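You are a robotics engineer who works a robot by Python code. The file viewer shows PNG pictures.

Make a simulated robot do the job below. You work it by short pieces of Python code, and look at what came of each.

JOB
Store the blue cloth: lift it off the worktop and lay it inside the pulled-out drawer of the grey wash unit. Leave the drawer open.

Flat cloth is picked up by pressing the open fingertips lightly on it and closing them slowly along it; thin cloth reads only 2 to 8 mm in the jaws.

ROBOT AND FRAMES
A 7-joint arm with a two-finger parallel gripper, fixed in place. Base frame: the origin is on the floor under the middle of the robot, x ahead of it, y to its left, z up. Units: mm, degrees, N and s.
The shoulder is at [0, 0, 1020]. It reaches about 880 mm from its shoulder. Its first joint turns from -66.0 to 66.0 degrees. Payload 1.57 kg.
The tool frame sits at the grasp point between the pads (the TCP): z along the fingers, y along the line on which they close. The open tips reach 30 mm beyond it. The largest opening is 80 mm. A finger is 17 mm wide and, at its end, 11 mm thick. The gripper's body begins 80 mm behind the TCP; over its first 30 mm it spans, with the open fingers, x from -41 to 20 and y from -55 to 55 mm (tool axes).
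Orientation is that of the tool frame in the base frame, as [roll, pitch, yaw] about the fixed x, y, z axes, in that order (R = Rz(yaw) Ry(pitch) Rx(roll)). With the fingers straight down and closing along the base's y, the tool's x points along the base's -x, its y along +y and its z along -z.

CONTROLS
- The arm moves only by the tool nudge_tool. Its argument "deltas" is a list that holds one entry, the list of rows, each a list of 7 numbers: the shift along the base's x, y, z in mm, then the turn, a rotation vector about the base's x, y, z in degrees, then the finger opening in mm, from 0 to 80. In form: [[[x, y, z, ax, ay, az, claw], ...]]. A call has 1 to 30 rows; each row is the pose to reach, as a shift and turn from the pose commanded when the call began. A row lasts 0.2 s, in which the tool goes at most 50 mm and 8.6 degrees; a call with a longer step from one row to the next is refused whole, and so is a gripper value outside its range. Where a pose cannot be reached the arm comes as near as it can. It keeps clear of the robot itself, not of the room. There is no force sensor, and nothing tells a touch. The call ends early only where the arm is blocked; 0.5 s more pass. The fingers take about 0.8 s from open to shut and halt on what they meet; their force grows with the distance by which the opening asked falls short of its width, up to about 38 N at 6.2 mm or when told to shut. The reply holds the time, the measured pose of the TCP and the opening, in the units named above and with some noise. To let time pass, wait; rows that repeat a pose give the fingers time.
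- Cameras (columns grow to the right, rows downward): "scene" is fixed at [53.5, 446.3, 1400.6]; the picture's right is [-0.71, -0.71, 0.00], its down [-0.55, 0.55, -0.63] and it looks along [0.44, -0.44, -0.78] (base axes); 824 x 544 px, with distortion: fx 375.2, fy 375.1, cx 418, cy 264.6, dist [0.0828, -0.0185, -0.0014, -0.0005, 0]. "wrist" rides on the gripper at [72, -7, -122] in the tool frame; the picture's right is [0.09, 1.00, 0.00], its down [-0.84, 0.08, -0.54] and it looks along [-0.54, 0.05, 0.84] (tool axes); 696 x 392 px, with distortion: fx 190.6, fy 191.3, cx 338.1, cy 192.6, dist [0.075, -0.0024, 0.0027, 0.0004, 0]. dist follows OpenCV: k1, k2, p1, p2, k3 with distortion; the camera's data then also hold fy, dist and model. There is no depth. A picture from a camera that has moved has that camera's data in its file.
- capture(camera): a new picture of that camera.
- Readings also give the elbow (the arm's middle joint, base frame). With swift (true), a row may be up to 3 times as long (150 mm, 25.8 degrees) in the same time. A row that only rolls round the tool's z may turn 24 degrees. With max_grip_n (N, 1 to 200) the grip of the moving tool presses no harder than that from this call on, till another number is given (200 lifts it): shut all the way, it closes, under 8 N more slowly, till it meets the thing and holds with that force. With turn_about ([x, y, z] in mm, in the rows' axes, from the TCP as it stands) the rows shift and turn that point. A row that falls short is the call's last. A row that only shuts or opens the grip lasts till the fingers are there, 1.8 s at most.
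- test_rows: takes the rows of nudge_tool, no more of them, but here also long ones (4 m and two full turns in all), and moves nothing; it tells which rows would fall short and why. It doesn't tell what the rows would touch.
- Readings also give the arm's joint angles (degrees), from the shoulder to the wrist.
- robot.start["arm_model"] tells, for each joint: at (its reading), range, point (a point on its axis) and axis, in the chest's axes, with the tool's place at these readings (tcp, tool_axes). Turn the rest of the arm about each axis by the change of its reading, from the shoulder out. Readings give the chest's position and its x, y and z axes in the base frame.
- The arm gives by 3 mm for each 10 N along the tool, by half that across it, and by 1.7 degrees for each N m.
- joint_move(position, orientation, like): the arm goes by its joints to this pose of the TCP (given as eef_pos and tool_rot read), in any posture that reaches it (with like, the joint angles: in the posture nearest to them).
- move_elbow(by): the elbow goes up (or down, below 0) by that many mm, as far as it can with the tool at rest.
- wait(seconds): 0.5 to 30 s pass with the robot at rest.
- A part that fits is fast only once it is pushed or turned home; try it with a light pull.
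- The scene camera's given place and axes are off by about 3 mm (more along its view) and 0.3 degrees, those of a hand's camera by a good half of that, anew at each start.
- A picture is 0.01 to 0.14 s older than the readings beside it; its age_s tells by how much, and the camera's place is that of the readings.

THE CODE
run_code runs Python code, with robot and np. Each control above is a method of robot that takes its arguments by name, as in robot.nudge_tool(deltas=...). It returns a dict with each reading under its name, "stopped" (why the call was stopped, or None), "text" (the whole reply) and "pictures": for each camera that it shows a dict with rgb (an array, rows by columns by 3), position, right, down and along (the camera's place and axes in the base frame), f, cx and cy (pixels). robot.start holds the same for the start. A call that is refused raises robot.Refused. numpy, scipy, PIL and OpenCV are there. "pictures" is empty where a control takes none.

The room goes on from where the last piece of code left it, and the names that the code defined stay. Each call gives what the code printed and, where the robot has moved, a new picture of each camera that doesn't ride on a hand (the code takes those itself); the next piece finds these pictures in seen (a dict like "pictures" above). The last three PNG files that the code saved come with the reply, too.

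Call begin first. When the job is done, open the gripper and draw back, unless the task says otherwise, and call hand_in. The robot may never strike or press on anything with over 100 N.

Request:
begin()

```text
The code runs in /workdir/runs/start0.
t: 0.0
eef_pos: [228.6, 272.4, 807.4]
tool_rot: [-179.9, 0.0, 180.0]
grip_width: 79.9
joint angles: [-50.1, 21.9, 27.4, 110.1, 0.0, 20.6, 50.1]
elbow: [144.9, 179.1, 1290.7]
chest position: [-0.6, -0.1, 1019.6]
chest axes: [[1.0, 0.0004, 0.0], [-0.0004, 1.0, 0.0], [0.0, 0.0, 1.0]]
at 0 s; pictures: scene
```

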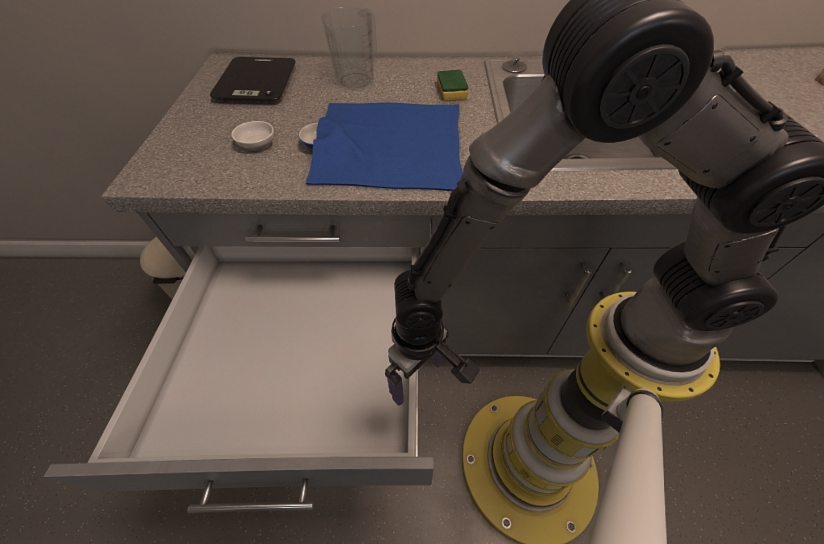

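```python
import cv2, json
from PIL import Image
print({k:v for k,v in robot.start.items() if k not in('pictures',)})
for k,p in robot.start['pictures'].items():
    print(k,{a:b for a,b in p.items() if a!='rgb'})
r=robot.capture(camera='wrist')
p=r['pictures']['wrist']
print({a:b for a,b in p.items() if a!='rgb'})
Image.fromarray(p['rgb']).resize((1392,784),Image.LANCZOS).save('w.png')
s=robot.start['pictures']['scene']['rgb']
Image.fromarray(s[0:260,180:540]).resize((1440,1040),Image.LANCZOS).save('s.png')
```

```text
{'stopped': None, 'text': 't: 0.0\neef_pos: [228.6, 272.4, 807.4]\ntool_rot: [-179.9, 0.0, 180.0]\ngrip_width: 79.9\njoint angles: [-50.1, 21.9, 27.4, 110.1, 0.0, 20.6, 50.1]\nelbow: [144.9, 179.1, 1290.7]\nchest position: [-0.6, -0.1, 1019.6]\nchest axes: [[1.0, 0.0004, 0.0], [-0.0004, 1.0, 0.0], [0.0, 0.0, 1.0]]', 't': 0.0, 'eef_pos': [228.6, 272.4, 807.4], 'tool_rot': [-179.9, 0.0, 180.0], 'grip_width': 79.9, 'joint angles': [-50.1, 21.9, 27.4, 110.1, 0.0, 20.6, 50.1], 'elbow': [144.9, 179.1, 1290.7], 'chest position': [-0.6, -0.1, 1019.6], 'chest axes': [[1.0, 0.0004, 0.0], [-0.0004, 1.0, 0.0], [0.0, 0.0, 1.0]], 'arm_model': {'at': [-50.09, 21.88, 27.39, 110.11, 0.0, 20.62, 50.07], 'range': [[-64.0, 64.0], [-84.0, 118.0], [-26.0, 95.0], [2.0, 147.0], [-164.0, 164.0], [-115.0, 115.0], [-172.0, 172.0]], 'point': [[0.0, 0.0, -118.0], [0.0, 0.0, 0.0], [44.2, 52.8, 171.5], [146.0, 174.6, 270.4], [184.2, 220.3, 193.5], [228.8, 273.6, 8.7], [228.8, 273.6, -57.3]], 'axis': [[0.0, 0.0, -1.0], [-0.7671, 0.6415, 0.0], [-0.7671, 0.6415, 0.0], [-0.7671, 0.6415, 0.0], [0.226, 0.2702, -0.9359], [-0.7671, 0.6415, 0.0], [0.0, 0.0, -1.0]], 'slides': [False, False, False, False, False, False, False], 'tcp': [228.9, 273.6, -212.3], 'tool_axes': [[-1.0, -0.0005, 0.0], [-0.0005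, 1.0, 0.0], [0.0, 0.0, -1.0]]}}
scene {'position': array([  53.5,  446.3, 1400.6]), 'right': array([-0.7066, -0.7076,  0.    ]), 'down': array([-0.5509,  0.5502, -0.6275]), 'along': array([ 0.444 , -0.4434, -0.7786]), 'f': 375.2, 'cx': 418.0, 'cy': 264.6, 'fy': 375.1, 'dist': array([ 0.0828, -0.0185, -0.0014, -0.0005,  0.    ]), 'model': 'radial', 'age_s': 0.124}
wrist {'position': array([156.5, 267.3, 930.2]), 'right': array([-0.093 ,  0.9957,  0.0011]), 'down': array([0.8368, 0.0775, 0.5419]), 'along': array([ 0.5395,  0.0513, -0.8405]), 'f': 190.6, 'cx': 338.1, 'cy': 192.6, 'fy': 191.3, 'dist': array([ 0.075 , -0.0024,  0.0027,  0.0004,  0.    ]), 'model': 'radial', 'age_s': 0.118}
{'position': array([156.5, 267.3, 930.2]), 'right': array([-0.093 ,  0.9957,  0.0011]), 'down': array([0.8368, 0.0775, 0.5419]), 'along': array([ 0.5395,  0.0513, -0.8405]), 'f': 190.6, 'cx': 338.1, 'cy': 192.6, 'fy': 191.3, 'dist': array([ 0.075 , -0.0024,  0.0027,  0.0004,  0.    ]), 'model': 'radial', 'age_s': 0.118}
at 0 s; pictures: w.png, s.png
```

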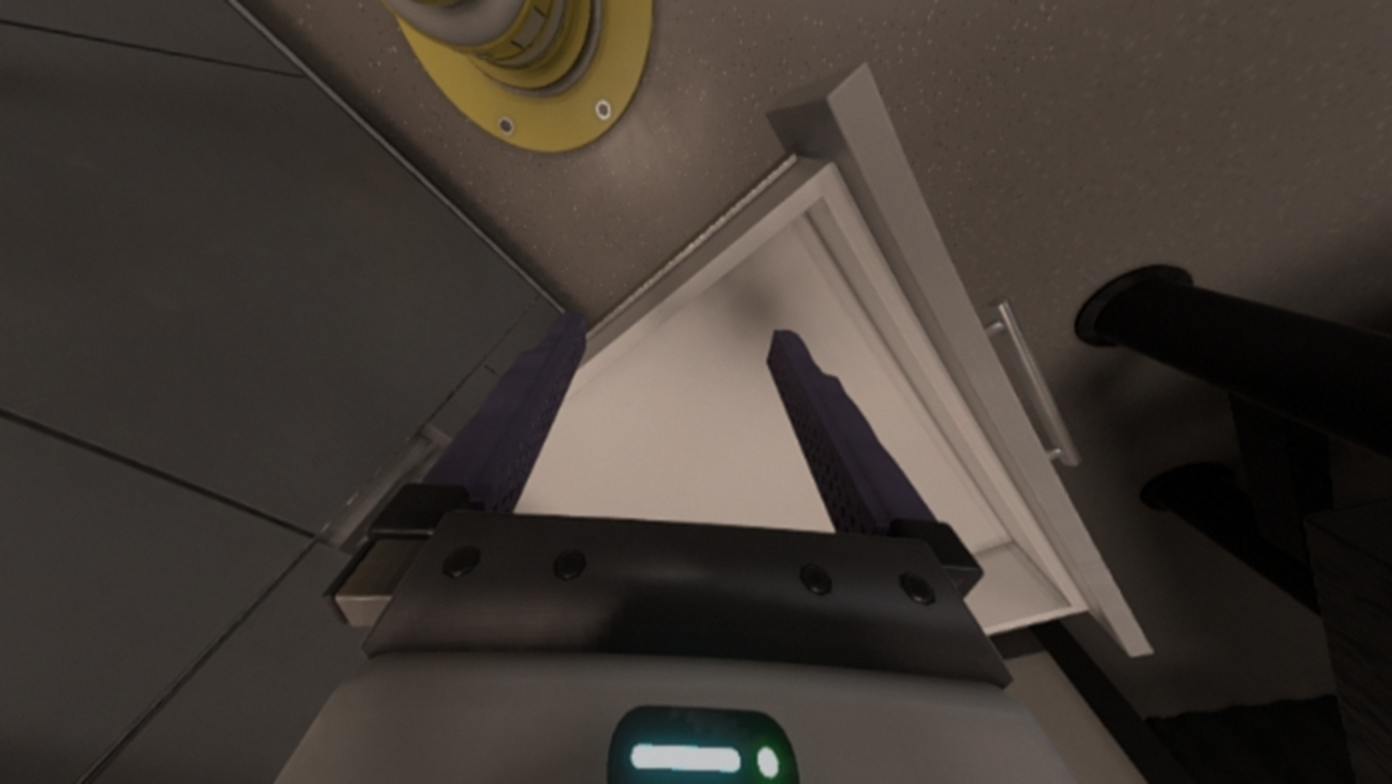

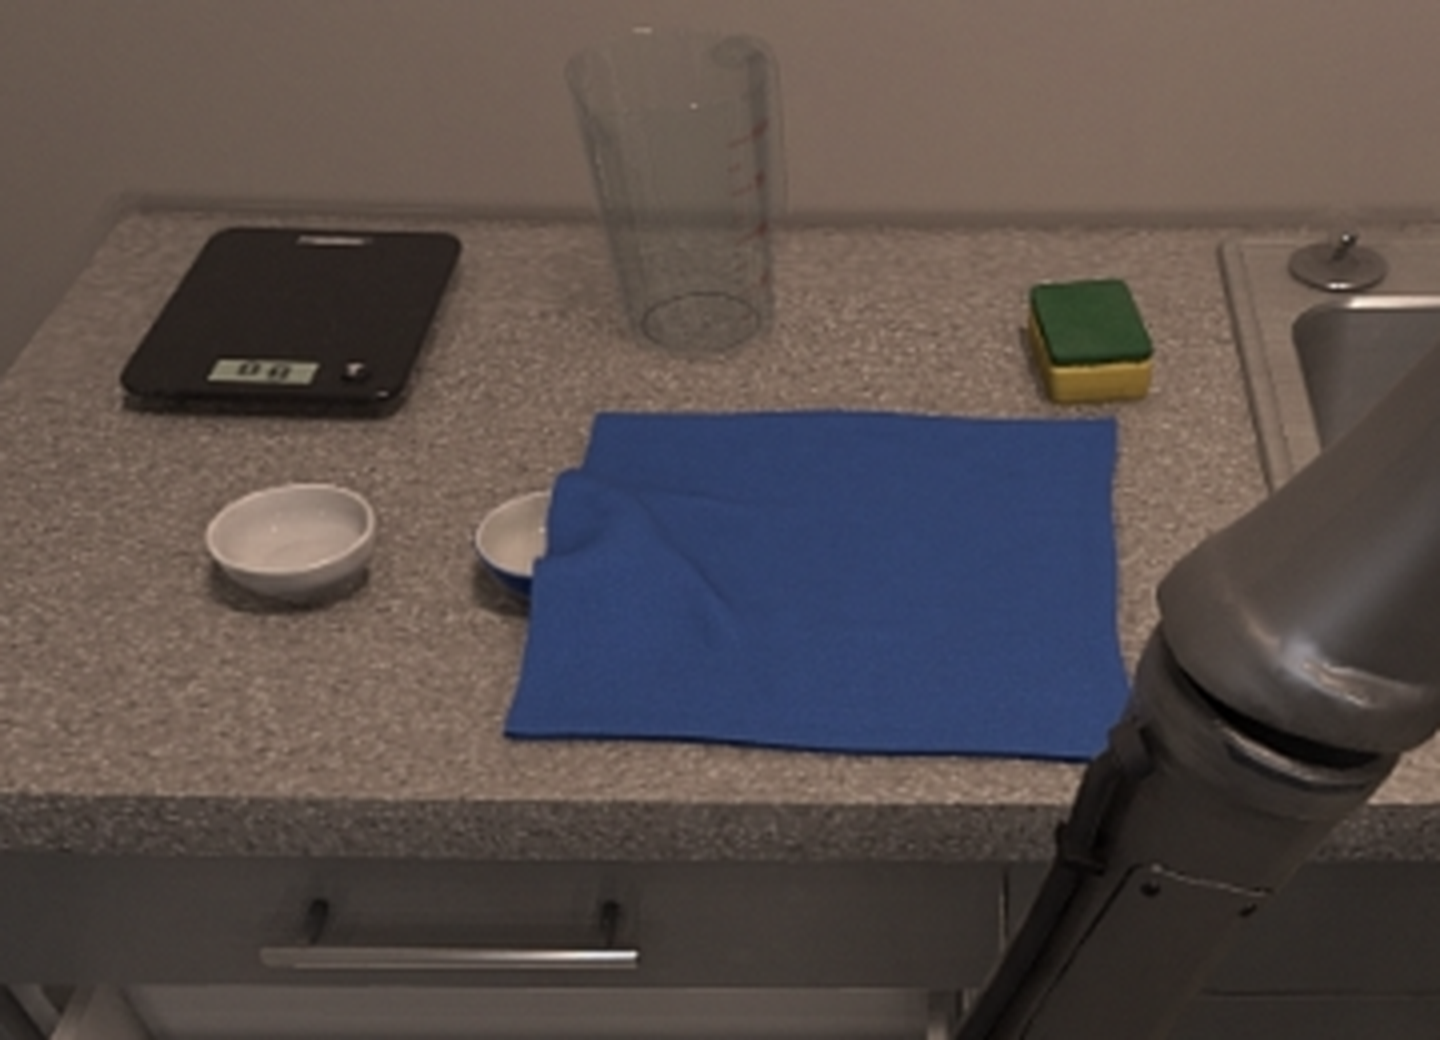

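```python
from scipy.spatial.transform import Rotation as Rot
def K_(p): return np.array([[p['f'],0,p['cx']],[0,p.get('fy',p['f']),p['cy']],[0,0,1.]])
def ray(p,uv):
    n=cv2.undistortPointsIter(np.array([[uv]],float),K_(p),np.array(p['dist'],float),None,None,(3,100,1e-9))[0,0]
    d=n[0]*np.array(p['right'])+n[1]*np.array(p['down'])+np.array(p['along'])
    return np.array(p['position'],float),d/np.linalg.norm(d)
def onz(p,uv,z):
    o,d=ray(p,uv); return o+d*(z-o[2])/d[2]
def proj(p,X):
    X=np.atleast_2d(np.array(X,float))-np.array(p['position'])
    C=np.stack([X@p['right'],X@p['down'],X@p['along']],1)
    return cv2.projectPoints(C,np.zeros(3),np.zeros(3),K_(p),np.array(p['dist'],float))[0][:,0]
def tri(obs):
    A=np.zeros((3,3));b=np.zeros(3);rs=[]
    for p,uv in obs:
        o,d=ray(p,uv);M=np.eye(3)-np.outer(d,d);A+=M;b+=M@o;rs.append((o,M))
    X=np.linalg.solve(A,b)
    return X,[round(float(np.linalg.norm(M@(X-o))),1) for o,M in rs]
np.set_printoptions(precision=1,suppress=True)
S0=robot.start['pictures']['scene'];W0=p
U=np.array([1,-1,0])/2**.5; V=np.array([-1,-1,0])/2**.5
def uvz(X): return np.array([X@U,X@V,X[2]])
for z in (850,900):
  print(z)
  for n,q in dict(cFL=(307,184),cBL=(329,103),cBR=(459,105),cFR=(462,189),dish=(316,133),edgeL=(103,198),edgeR=(690,200),wall=(400,56)).items():
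    X=onz(S0,q,z);print(n,X,uvz(X))
# drawer corner
for n,a,b in [('front top right out',(433,470),(865/2,63/2)),('front top right in',(433,458),(828/2,96/2)),('handle r',(312,507),(1003/2,304/2)),('handle l',(189,510),(1073/2,463/2)),('front top left out',(45,476),(1152/2,652/2))]:
    X,e=tri([(S0,a),(W0,b)]);print(n,X,uvz(X),e)
Image.fromarray(S0['rgb'][190:544,20:480]).resize((1380,1062),Image.LANCZOS).save('s.png')
```

```text
850
cFL [708.3 144.9 850. ] [ 398.4 -603.4  850. ]
cBL [ 954.8 -101.6  850. ] [ 747.  -603.3  850. ]
cBR [ 692.2 -353.9  850. ] [ 739.8 -239.2  850. ]
cFR [451.6 -90.4 850. ] [ 383.2 -255.4  850. ]
dish [859.6  11.4 850. ] [ 599.7 -615.9  850. ]
edgeL [955.6 471.1 850. ] [  342.6 -1008.8   850. ]
edgeR [  87.1 -393.1  850. ] [339.6 216.4 850. ]
wall [1028.2 -444.3  850. ] [1041.2 -412.9  850. ]
900
cFL [648.9 172.3 900. ] [ 337.  -580.7  900. ]
cBL [873.  -51.9 900. ] [ 654.  -580.6  900. ]
cBR [ 634.2 -281.3  900. ] [ 647.4 -249.6  900. ]
cFR [415.4 -41.7 900. ] [ 323.2 -264.3  900. ]
dish [786.4  50.9 900. ] [ 520.  -592.1  900. ]
edgeL [873.7 468.9 900. ] [ 286.2 -949.3  900. ]
edgeR [  84.  -316.9  900. ] [283.5 164.7 900. ]
wall [ 939.7 -363.4  900. ] [ 921.4 -407.5  900. ]
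front top right out [127.7 340.3 724.7] [-150.3 -330.9  724.7] [1.2, 1.2]
front top right in [138.7 328.4 727.3] [-134.2 -330.3  727.3] [1.1, 1.1]
handle r [238.3 505.7 662.7] [-189.1 -526.1  662.7] [0.8, 0.8]
handle l [376.6 642.9 661.4] [-188.3 -720.9  661.4] [0.5, 0.5]
front top left out [541.6 752.4 728.3] [-149.1 -915.   728.3] [1.9, 1.9]
at 0 s; pictures: s.png
```

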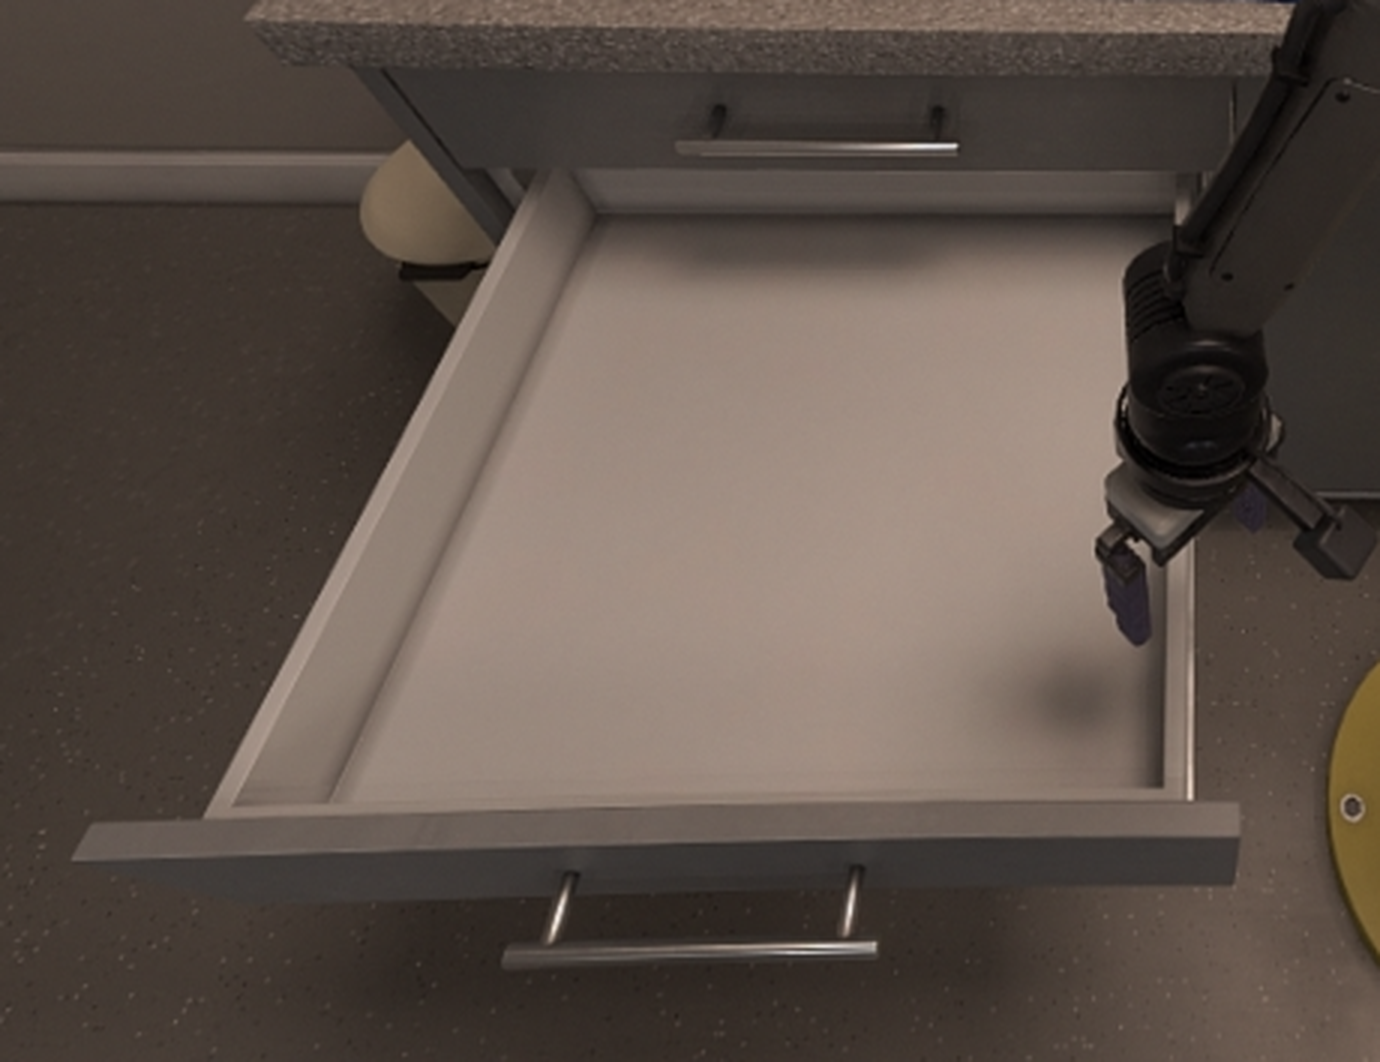

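```python
def Rm(rpy): return Rot.from_euler('xyz',rpy,degrees=True)
cmd={'p':np.array([228.7,272.8,807.5]),'R':Rm([180,0,180]),'g':80}
def B(u,v,z): return u*U+v*V+np.array([0,0,z])
def Rdown(yaw): return Rot.from_euler('z',yaw,degrees=True)*Rm([180,0,180])
def mkrows(wps,step=30,astep=6):
    rows=[];p0=cmd['p'];R0=cmd['R'];pp=p0;RR=R0;g=cmd['g']
    for w in wps:
        p=np.array(w[0],float) if w[0] is not None else pp
        R=w[1] if len(w)>1 and w[1] is not None else RR
        g1=w[2] if len(w)>2 and w[2] is not None else g
        rv=(R*RR.inv()).as_rotvec()
        n=int(max(1,np.ceil(np.linalg.norm(p-pp)/step),np.ceil(np.degrees(np.linalg.norm(rv))/astep)))
        for i in range(1,n+1):
            t=i/n;Ri=Rot.from_rotvec(rv*t)*RR
            rows.append([*(pp+(p-pp)*t-p0),*np.degrees((Ri*R0.inv()).as_rotvec()),g+(g1-g)*t])
        pp,RR,g=p,R,g1
    return [[float(x) for x in r] for r in rows],pp,RR,g
def show(r):
    print('t',r['t'],'pos',r['eef_pos'],'uvz',uvz(np.array(r['eef_pos'])),'rot',r['tool_rot'],'g',r['grip_width'],'q',r['joint angles'],'elbow',r['elbow'],'stopped',r['stopped'])
def go(wps,step=30,astep=6,**kw):
    rows,p,R,g=mkrows(wps,step,astep)
    assert len(rows)<=30,len(rows)
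    r=robot.nudge_tool(deltas=[rows],**kw);show(r)
    if r['stopped']:
        print(r['text']);cmd.update(p=np.array(r['eef_pos']),R=Rm(r['tool_rot']),g=g);raise RuntimeError('stopped')
    cmd.update(p=p,R=R,g=g);return r
def test(wps,step=100,astep=20):
    rows,*_=mkrows(wps,step,astep);r=robot.test_rows(deltas=[rows]);print(r['text']);return r
def cap(c,name=None,sc=2):
    p=robot.capture(camera=c)['pictures'][c]
    if name: Image.fromarray(p['rgb']).resize((p['rgb'].shape[1]*sc,p['rgb'].shape[0]*sc),Image.LANCZOS).save(name)
    return p
test([([260,272,1080],),(B(380,-430,1080),Rdown(-45))])
test([([260,272,1080],),(B(380,-430,1080),Rdown(-45)),(B(500,-500,1080),),(B(500,-500,920),),(B(500,-500,1280),),(B(100,-600,1280),),(B(100,-600,700),)],step=150)
```

```text
every row is in reach
would fall short: row 6, 7, 8, 9, 10, 11, 12, 13, 14, 15, 16 (row 6: the arm is stretched; short by 113.0 mm and 0.0 degrees; another posture of the arm reaches the last pose)
at 0 s; pictures: scene
```

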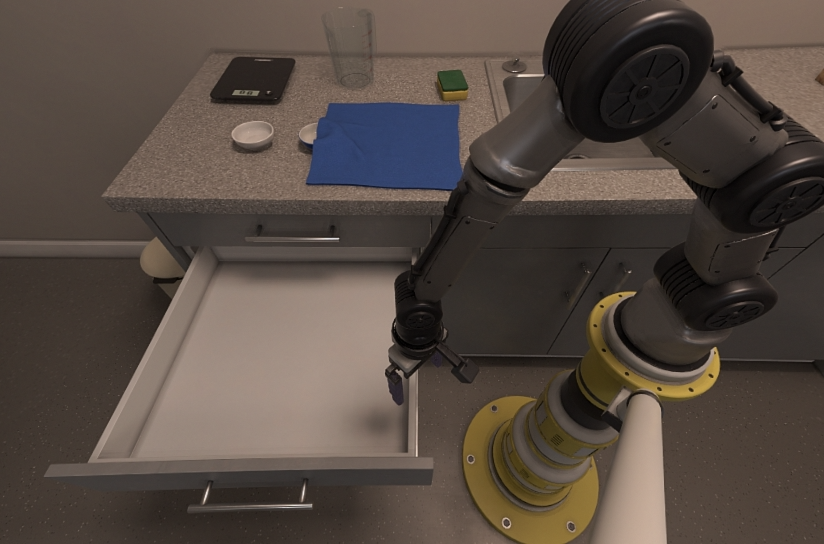

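```python
def Rt(az,tilt,roll=0):
    # tool leaning outward by tilt toward azimuth az; roll about own z
    return Rot.from_euler('z',az,degrees=True)*Rot.from_euler('y',-tilt,degrees=True)*Rm([180,0,180])*Rot.from_euler('z',roll,degrees=True)
print(Rt(0,20).as_matrix().round(2).tolist())
test([([260,272,1080],),([620,0,1100],Rt(0,20))])
go([([260,272,1080],)],step=35)
go([([620,0,1100],Rt(0,20))],step=30)
W1=cap('wrist','w.png')
```

```text
[[-0.94, 0.0, 0.34], [0.0, 1.0, 0.0], [-0.34, 0.0, -0.94]]
every row is in reach
t 2.2 pos [261.7, 274.9, 1083.9] uvz [  -9.3 -379.4 1083.9] rot [-179.9, 0.0, -179.9] g 79.9 q [-46.4, 7.6, 5.9, 96.3, 0.0, 70.2, 46.4] elbow [62.7, 69.5, 1380.1] stopped None
t 5.9 pos [620.2, -1.2, 1100.7] uvz [ 439.4 -437.7 1100.7] rot [179.7, 19.8, -180.0] g 79.9 q [0.1, 39.5, -1.2, 53.8, 0.3, 68.2, -0.3] elbow [254.6, -3.0, 1289.6] stopped None
at 6 s; pictures: scene, w.png
```

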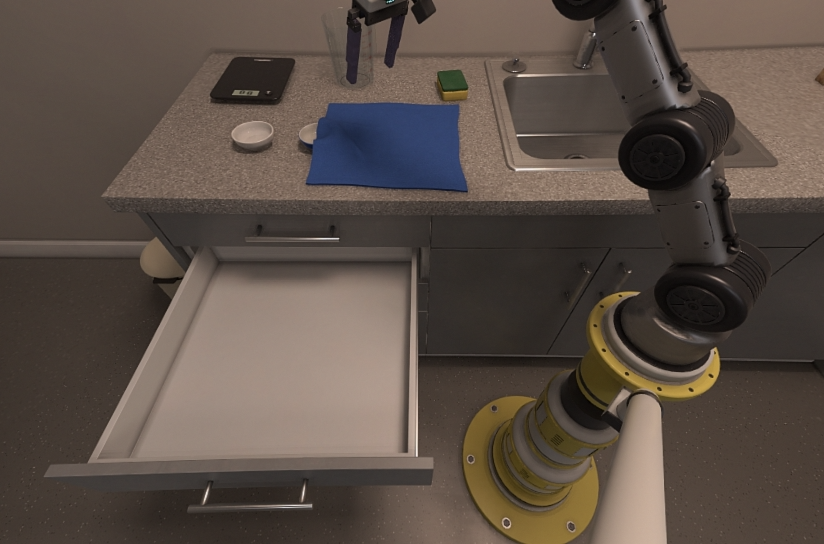

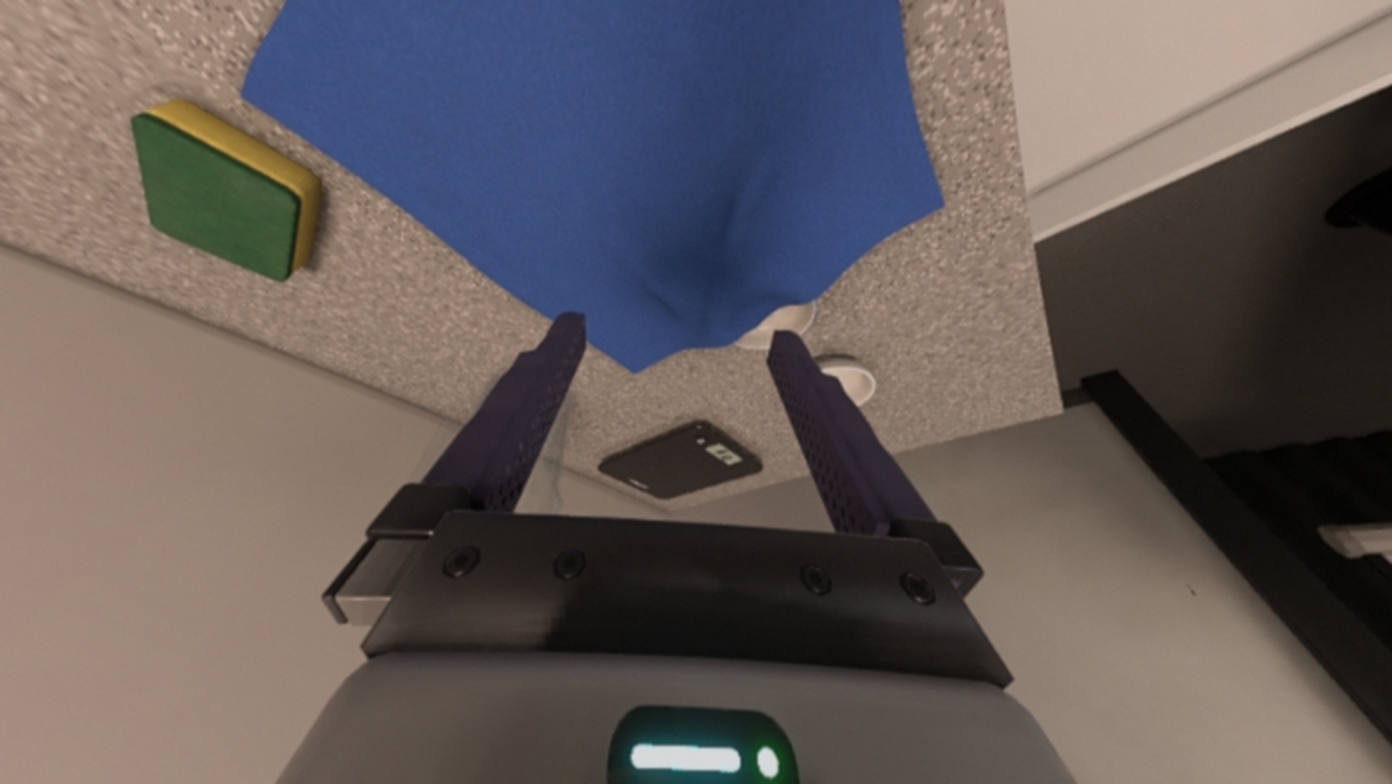

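```python
S1=seen['scene']
for n,a,b in [('cFL',(306.7,183.8),(944/2,206/2)),('cBL',(329,103),(634/2,374/2)),('cBR',(459,104.7),(241/2,96/2)),('edgeL',(102,197),(1063/2,413/2))]:
    X,e=tri([(S1,a),(W1,b)]);print(n,X,uvz(X),e)
go([([520,0,1060],Rt(0,0))],step=25,astep=4)
robot.wait(seconds=0.5)
W2=cap('wrist','w.png')
S2=cap('scene')
Image.fromarray(S2['rgb'][60:220,270:500]).resize((1380,960),Image.LANCZOS).save('s.png')
```

```text
cFL [636.1 181.2 916.1] [ 321.7 -577.9  916.1] [3.8, 3.8]
cBL [846.2 -34.2 919.4] [ 622.6 -574.2  919.4] [2.7, 2.7]
cBR [ 629.7 -272.9  904.6] [ 638.2 -252.3  904.6] [2.2, 2.2]
edgeL [863.8 468.7 912.3] [ 279.4 -942.2  912.3] [3.1, 3.1]
t 7.4 pos [519.8, -1.4, 1058.9] uvz [ 368.5 -366.6 1058.9] rot [179.9, 0.2, -179.9] g 79.9 q [0.1, 32.4, 2.9, 66.2, 0.0, 78.3, -0.2] elbow [227.0, -0.8, 1309.7] stopped None
at 8 s; pictures: scene, w.png, s.png
```

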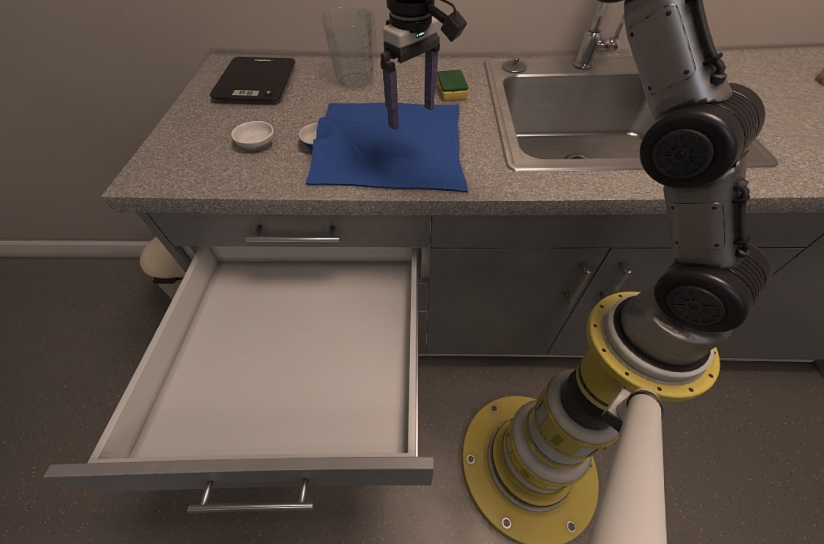

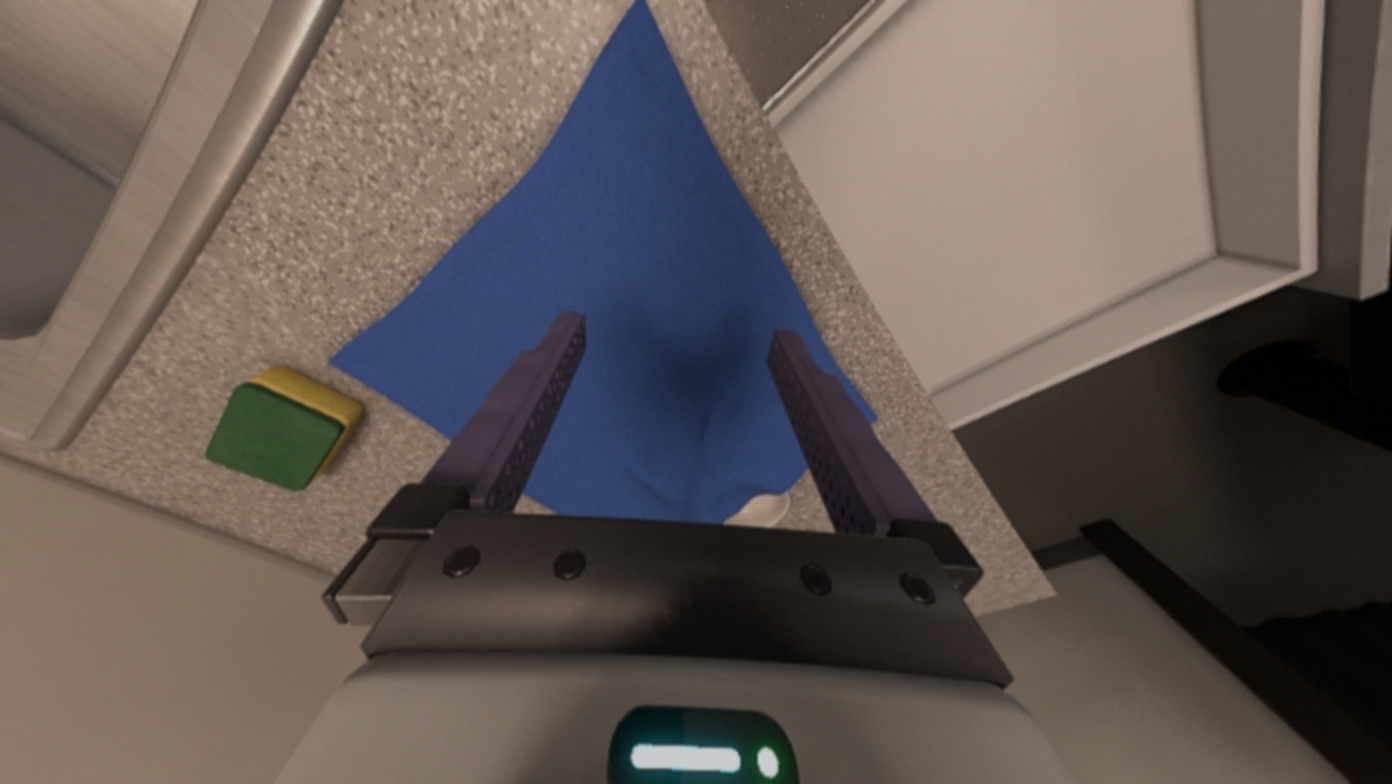

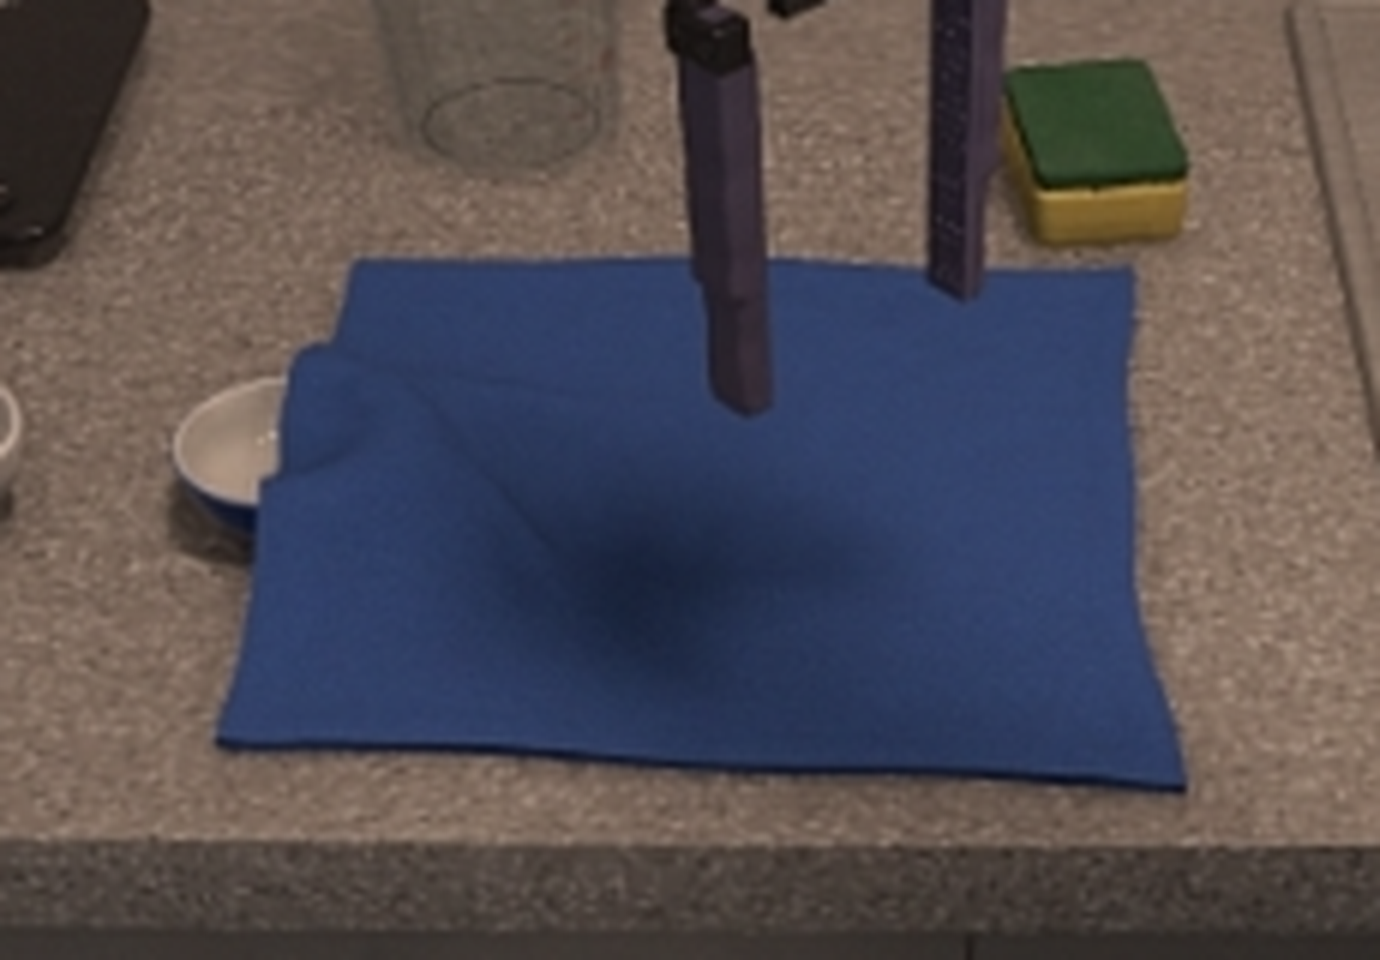

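```python
for n,obs in [('cFL',[(S2,(270+216/6-.5,60+741/6-.5)),(W2,(878/2-.5,419/2-.5))]),('cBR',[(S2,(270+1135/6-.5,60+268/6-.5)),(W2,(329/2-.5,361/2-.5))])]:
    X,e=tri(obs);print(n,X,uvz(X),e)
Ws=[]
for P in ([520,-90,1010],[520,-160,1010],[580,-160,1010]):
    go([(P,)],step=25); r=robot.wait(seconds=0.7);show(r)
    Ws.append(cap('wrist'))
Image.fromarray(np.vstack([w['rgb'] for w in Ws])).save('w.png')
```

```text
cFL [635.7 181.1 916.1] [ 321.4 -577.6  916.1] [0.9, 0.9]
cBR [ 620.2 -259.5  915.5] [ 622.  -255.   915.5] [1.9, 1.9]
t 9.4 pos [520.7, -90.2, 1008.8] uvz [ 432.  -304.4 1008.8] rot [179.8, 0.2, -179.9] g 79.9 q [9.9, 33.8, 6.3, 68.7, 0.1, 71.0, -10.0] elbow [239.4, -41.2, 1294.3] stopped None
t 10.1 pos [520.6, -89.9, 1009.1] uvz [ 431.7 -304.6 1009.1] rot [179.9, 0.2, -179.9] g 79.9 q [9.8, 33.7, 6.3, 68.8, 0.0, 71.0, -9.9] elbow [237.8, -39.2, 1298.7] stopped None
t 11.0 pos [521.3, -161.1, 1009.8] uvz [ 482.5 -254.7 1009.8] rot [179.8, 0.2, -179.9] g 79.9 q [17.2, 37.3, 5.0, 63.8, 0.2, 73.7, -17.4] elbow [246.6, -76.9, 1283.6] stopped None
t 11.7 pos [521.3, -160.7, 1009.9] uvz [ 482.2 -255.  1009.9] rot [179.9, 0.2, -179.9] g 79.9 q [17.1, 37.2, 5.0, 63.9, 0.1, 73.6, -17.2] elbow [244.7, -76.1, 1282.9] stopped None
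t 12.8 pos [579.9, -159.3, 1010.1] uvz [ 522.7 -297.4 1010.1] rot [-179.9, 0.0, -180.0] g 79.9 q [15.3, 53.0, -1.7, 42.9, 0.0, 85.8, -15.4] elbow [299.3, -81.8, 1221.9] stopped None
t 13.5 pos [579.8, -159.4, 1010.0] uvz [ 522.7 -297.3 1010. ] rot [-179.9, 0.1, -180.0] g 79.9 q [15.4, 52.8, -1.6, 43.1, 0.0, 85.6, -15.4] elbow [300.1, -80.2, 1224.9] stopped None
at 13 s; pictures: scene, w.png
```

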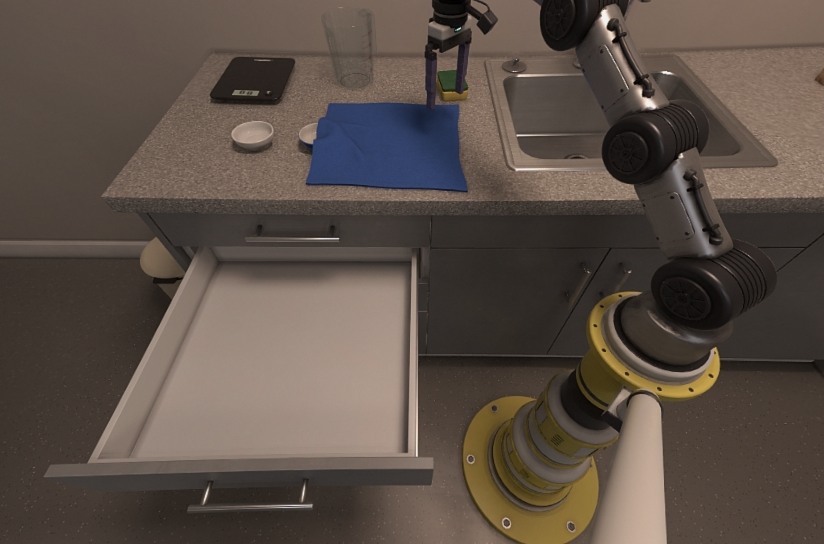

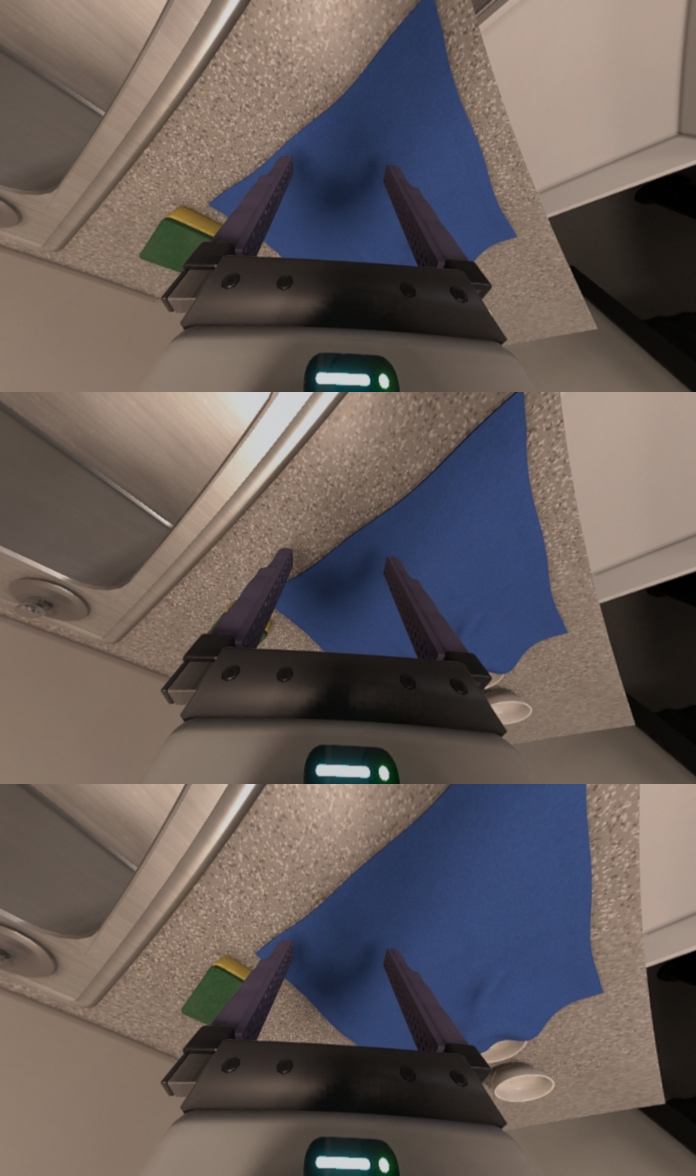

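```python
def ortho(p,ur,vr,z,res=1.0):
    us=np.arange(ur[1],ur[0],-res);vs=np.arange(vr[0],vr[1],res)
    vv,uu=np.meshgrid(vs,us)
    X=uu.reshape(-1,1)*U+vv.reshape(-1,1)*V+np.array([0,0,z])
    q=proj(p,X).astype(np.float32).reshape(len(us),len(vs),2)
    return cv2.remap(p['rgb'],q[...,0],q[...,1],cv2.INTER_CUBIC)
def hp(im):
    g=cv2.cvtColor(im,cv2.COLOR_RGB2GRAY).astype(np.float32)
    return cv2.GaussianBlur(g,(0,0),1)-cv2.GaussianBlur(g,(0,0),6)
import itertools
allW=[W2]+Ws
for i,j in itertools.combinations(range(4),2):
    res=[]
    for z in np.arange(900,925,0.5):
        a=hp(ortho(allW[i],(400,490),(-245,-185),z));b=hp(ortho(allW[j],(400,490),(-245,-185),z))
        m=cv2.matchTemplate(a,b[6:-6,6:-6],cv2.TM_CCOEFF_NORMED)
        res.append((z,m[6,6],m.max(),np.unravel_index(m.argmax(),m.shape)))
    k=max(res,key=lambda t:t[1]);print(i,j,k)
# drawer
for n,a,b in [('floor front-left',(129,457),(1219/2,252/2)),('rim in front-left',(20+233/3,190+803/3),(1303/2,267/2))]:
    X,e=tri([(S2,a),(W2,b)]);print(n,X,uvz(X),e)
for z in (620,640,660):
    print(z,[uvz(onz(S2,q,z)) for q in [(218,262),(410,262),(130,456),(406,452)]],uvz(onz(W2,(1219/2,252/2),z)))
for z in (700,715):
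    print(z,[uvz(onz(S2,q,z)) for q in [(205,247),(412,249),(98,458),(408,453)]],uvz(onz(W2,(1303/2,267/2),z)))
Image.fromarray(ortho(S2,(250,900),(-950,-100),912,0.7)).save('o.png')
```

```text
0 1 (np.float64(911.0), np.float32(0.9242984), np.float32(0.9316398), (np.int64(7), np.int64(6)))
0 2 (np.float64(908.0), np.float32(0.84612703), np.float32(0.9316541), (np.int64(7), np.int64(7)))
0 3 (np.float64(910.5), np.float32(0.044435486), np.float32(0.12612233), (np.int64(7), np.int64(8)))
1 2 (np.float64(905.5), np.float32(0.9779677), np.float32(0.9779677), (np.int64(6), np.int64(6)))
1 3 (np.float64(909.0), np.float32(0.09048581), np.float32(0.13103507), (np.int64(6), np.int64(7)))
2 3 (np.float64(903.0), np.float32(0.086316705), np.float32(0.14667465), (np.int64(4), np.int64(7)))
floor front-left [537.9 686.1 637.8] [-104.8 -865.5  637.8] [2.0, 2.0]
rim in front-left [537.7 702.8 696.5] [-116.7 -877.2  696.5] [0.1, 0.1]
620 [array([ 359.6, -879.3,  620. ]), array([ 360.5, -375.2,  620. ]), array([ -98.3, -878.9,  620. ]), array([-101.7, -376.1,  620. ])] [-118.3 -880.8  620. ]
640 [array([ 343.3, -865.9,  640. ]), array([ 344.1, -374.6,  640. ]), array([-102.9, -865.5,  640. ]), array([-106.2, -375.5,  640. ])] [-102.6 -860.5  640. ]
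660 [array([ 327. , -852.4,  660. ]), array([ 327.8, -374.1,  660. ]), array([-107.5, -852. ,  660. ]), array([-110.7, -374.9,  660. ])] [ -86.9 -840.2  660. ]
700 [array([ 341.3, -871.1,  700. ]), array([ 336.7, -368.6,  700. ]), array([-118.1, -873.6,  700. ]), array([-121.2, -370.4,  700. ])] [-113.6 -873.3  700. ]
715 [array([ 328., -860.,  715.]), array([ 323.6, -368.3,  715. ]), array([-121.5, -862.5,  715. ]), array([-124.6, -370. ,  715. ])] [-100.  -855.7  715. ]
at 13 s; pictures: o.png
```

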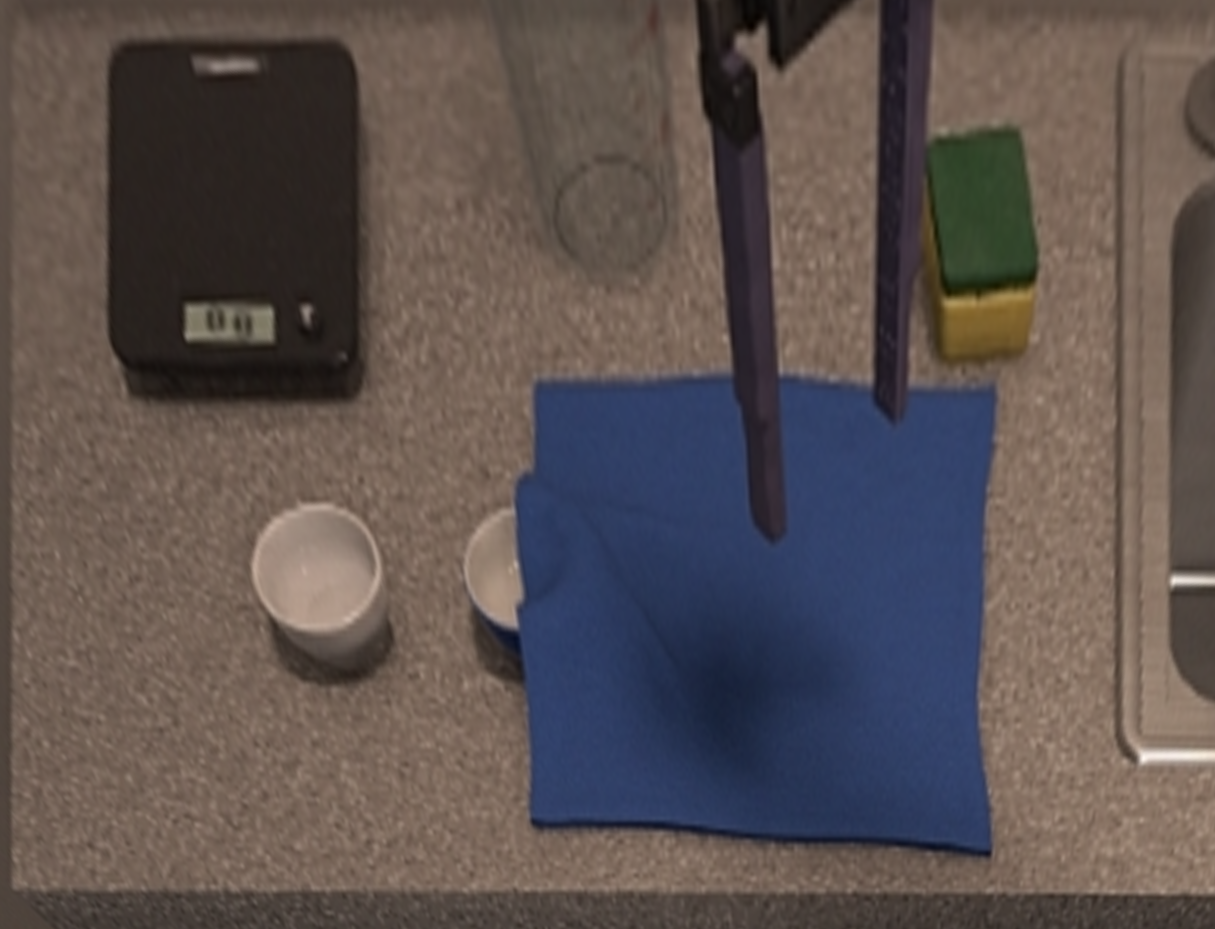

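```python
G=(465,-420)
test([(B(*G,975),Rdown(45)),(B(*G,935),),(B(*G,1000),)])
go([(B(460,-400,1000),Rdown(45)),(B(*G,965),)],step=20,astep=5)
r=robot.wait(seconds=0.7);show(r)
W3=cap('wrist','w.png')
```

```text
every row is in reach
t 16.4 pos [626.8, -31.2, 963.5] uvz [ 465.3 -421.2  963.5] rot [-179.9, -0.1, -135.3] g 79.9 q [2.8, 61.2, -2.0, 35.2, -0.3, 85.6, -47.5] elbow [335.6, -16.0, 1179.0] stopped None
t 17.1 pos [625.9, -31.4, 964.7] uvz [ 464.8 -420.4  964.7] rot [-179.9, -0.1, -135.3] g 79.9 q [2.8, 61.1, -2.0, 35.3, -0.3, 85.5, -47.5] elbow [336.7, -13.6, 1179.3] stopped None
at 17 s; pictures: scene, w.png
```

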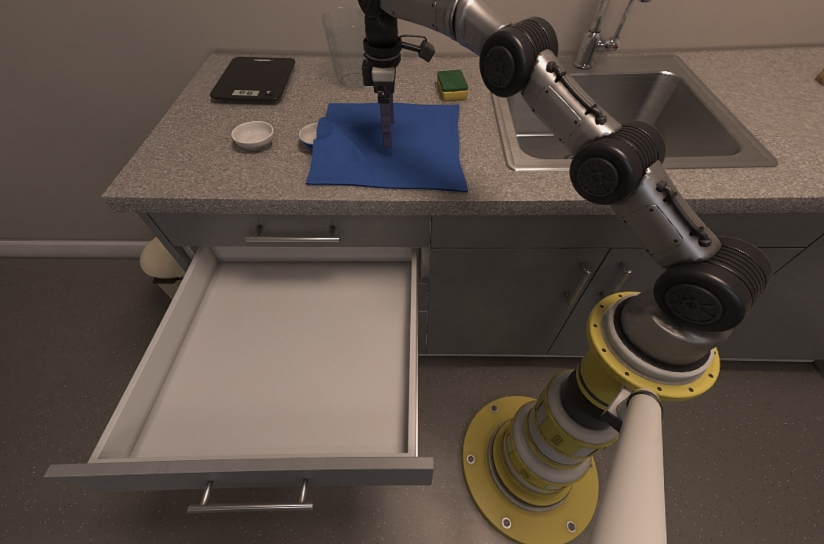

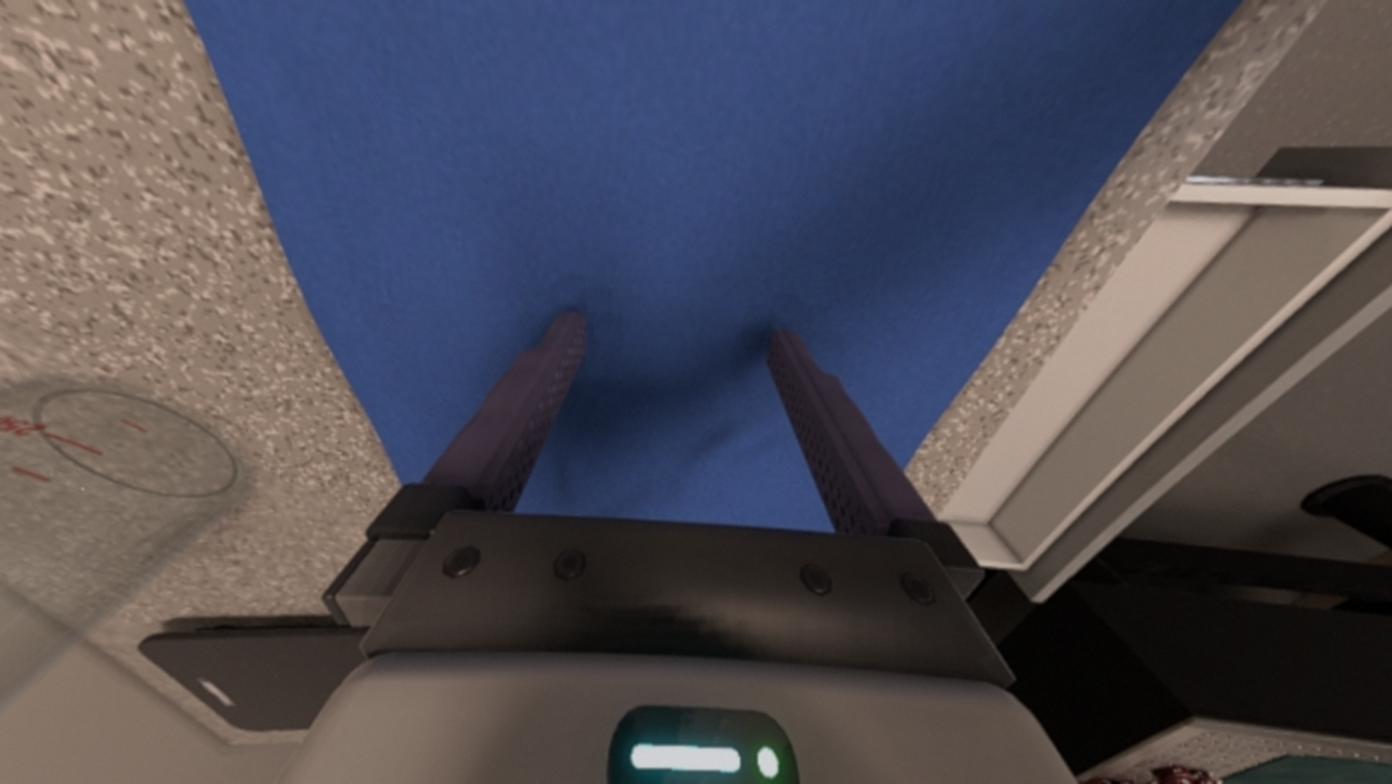

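```python
import io,contextlib
def quiet(f,*a,**k):
    with contextlib.redirect_stdout(io.StringIO()): return f(*a,**k)
ims=[]
for z in [954,950,948,946,944,942,940,938]:
    quiet(go,[(B(*G,z),)],step=5)
    r=robot.wait(seconds=0.5)
    w=cap('wrist');ims.append(w)
    print(z,r['eef_pos'],round(r['eef_pos'][2]-z,1),w['position'],r['tool_rot'],r['grip_width'])
    if r['eef_pos'][2]-z>1.3: break
Image.fromarray(ims[-1]['rgb']).resize((1392,784),Image.LANCZOS).save('w.png')
```

```text
954 [627.3, -32.2, 955.4] 1.4 [ 579.6  -87.7 1077.6] [180.0, -0.1, -134.9] 79.9
at 19 s; pictures: scene, w.png
```

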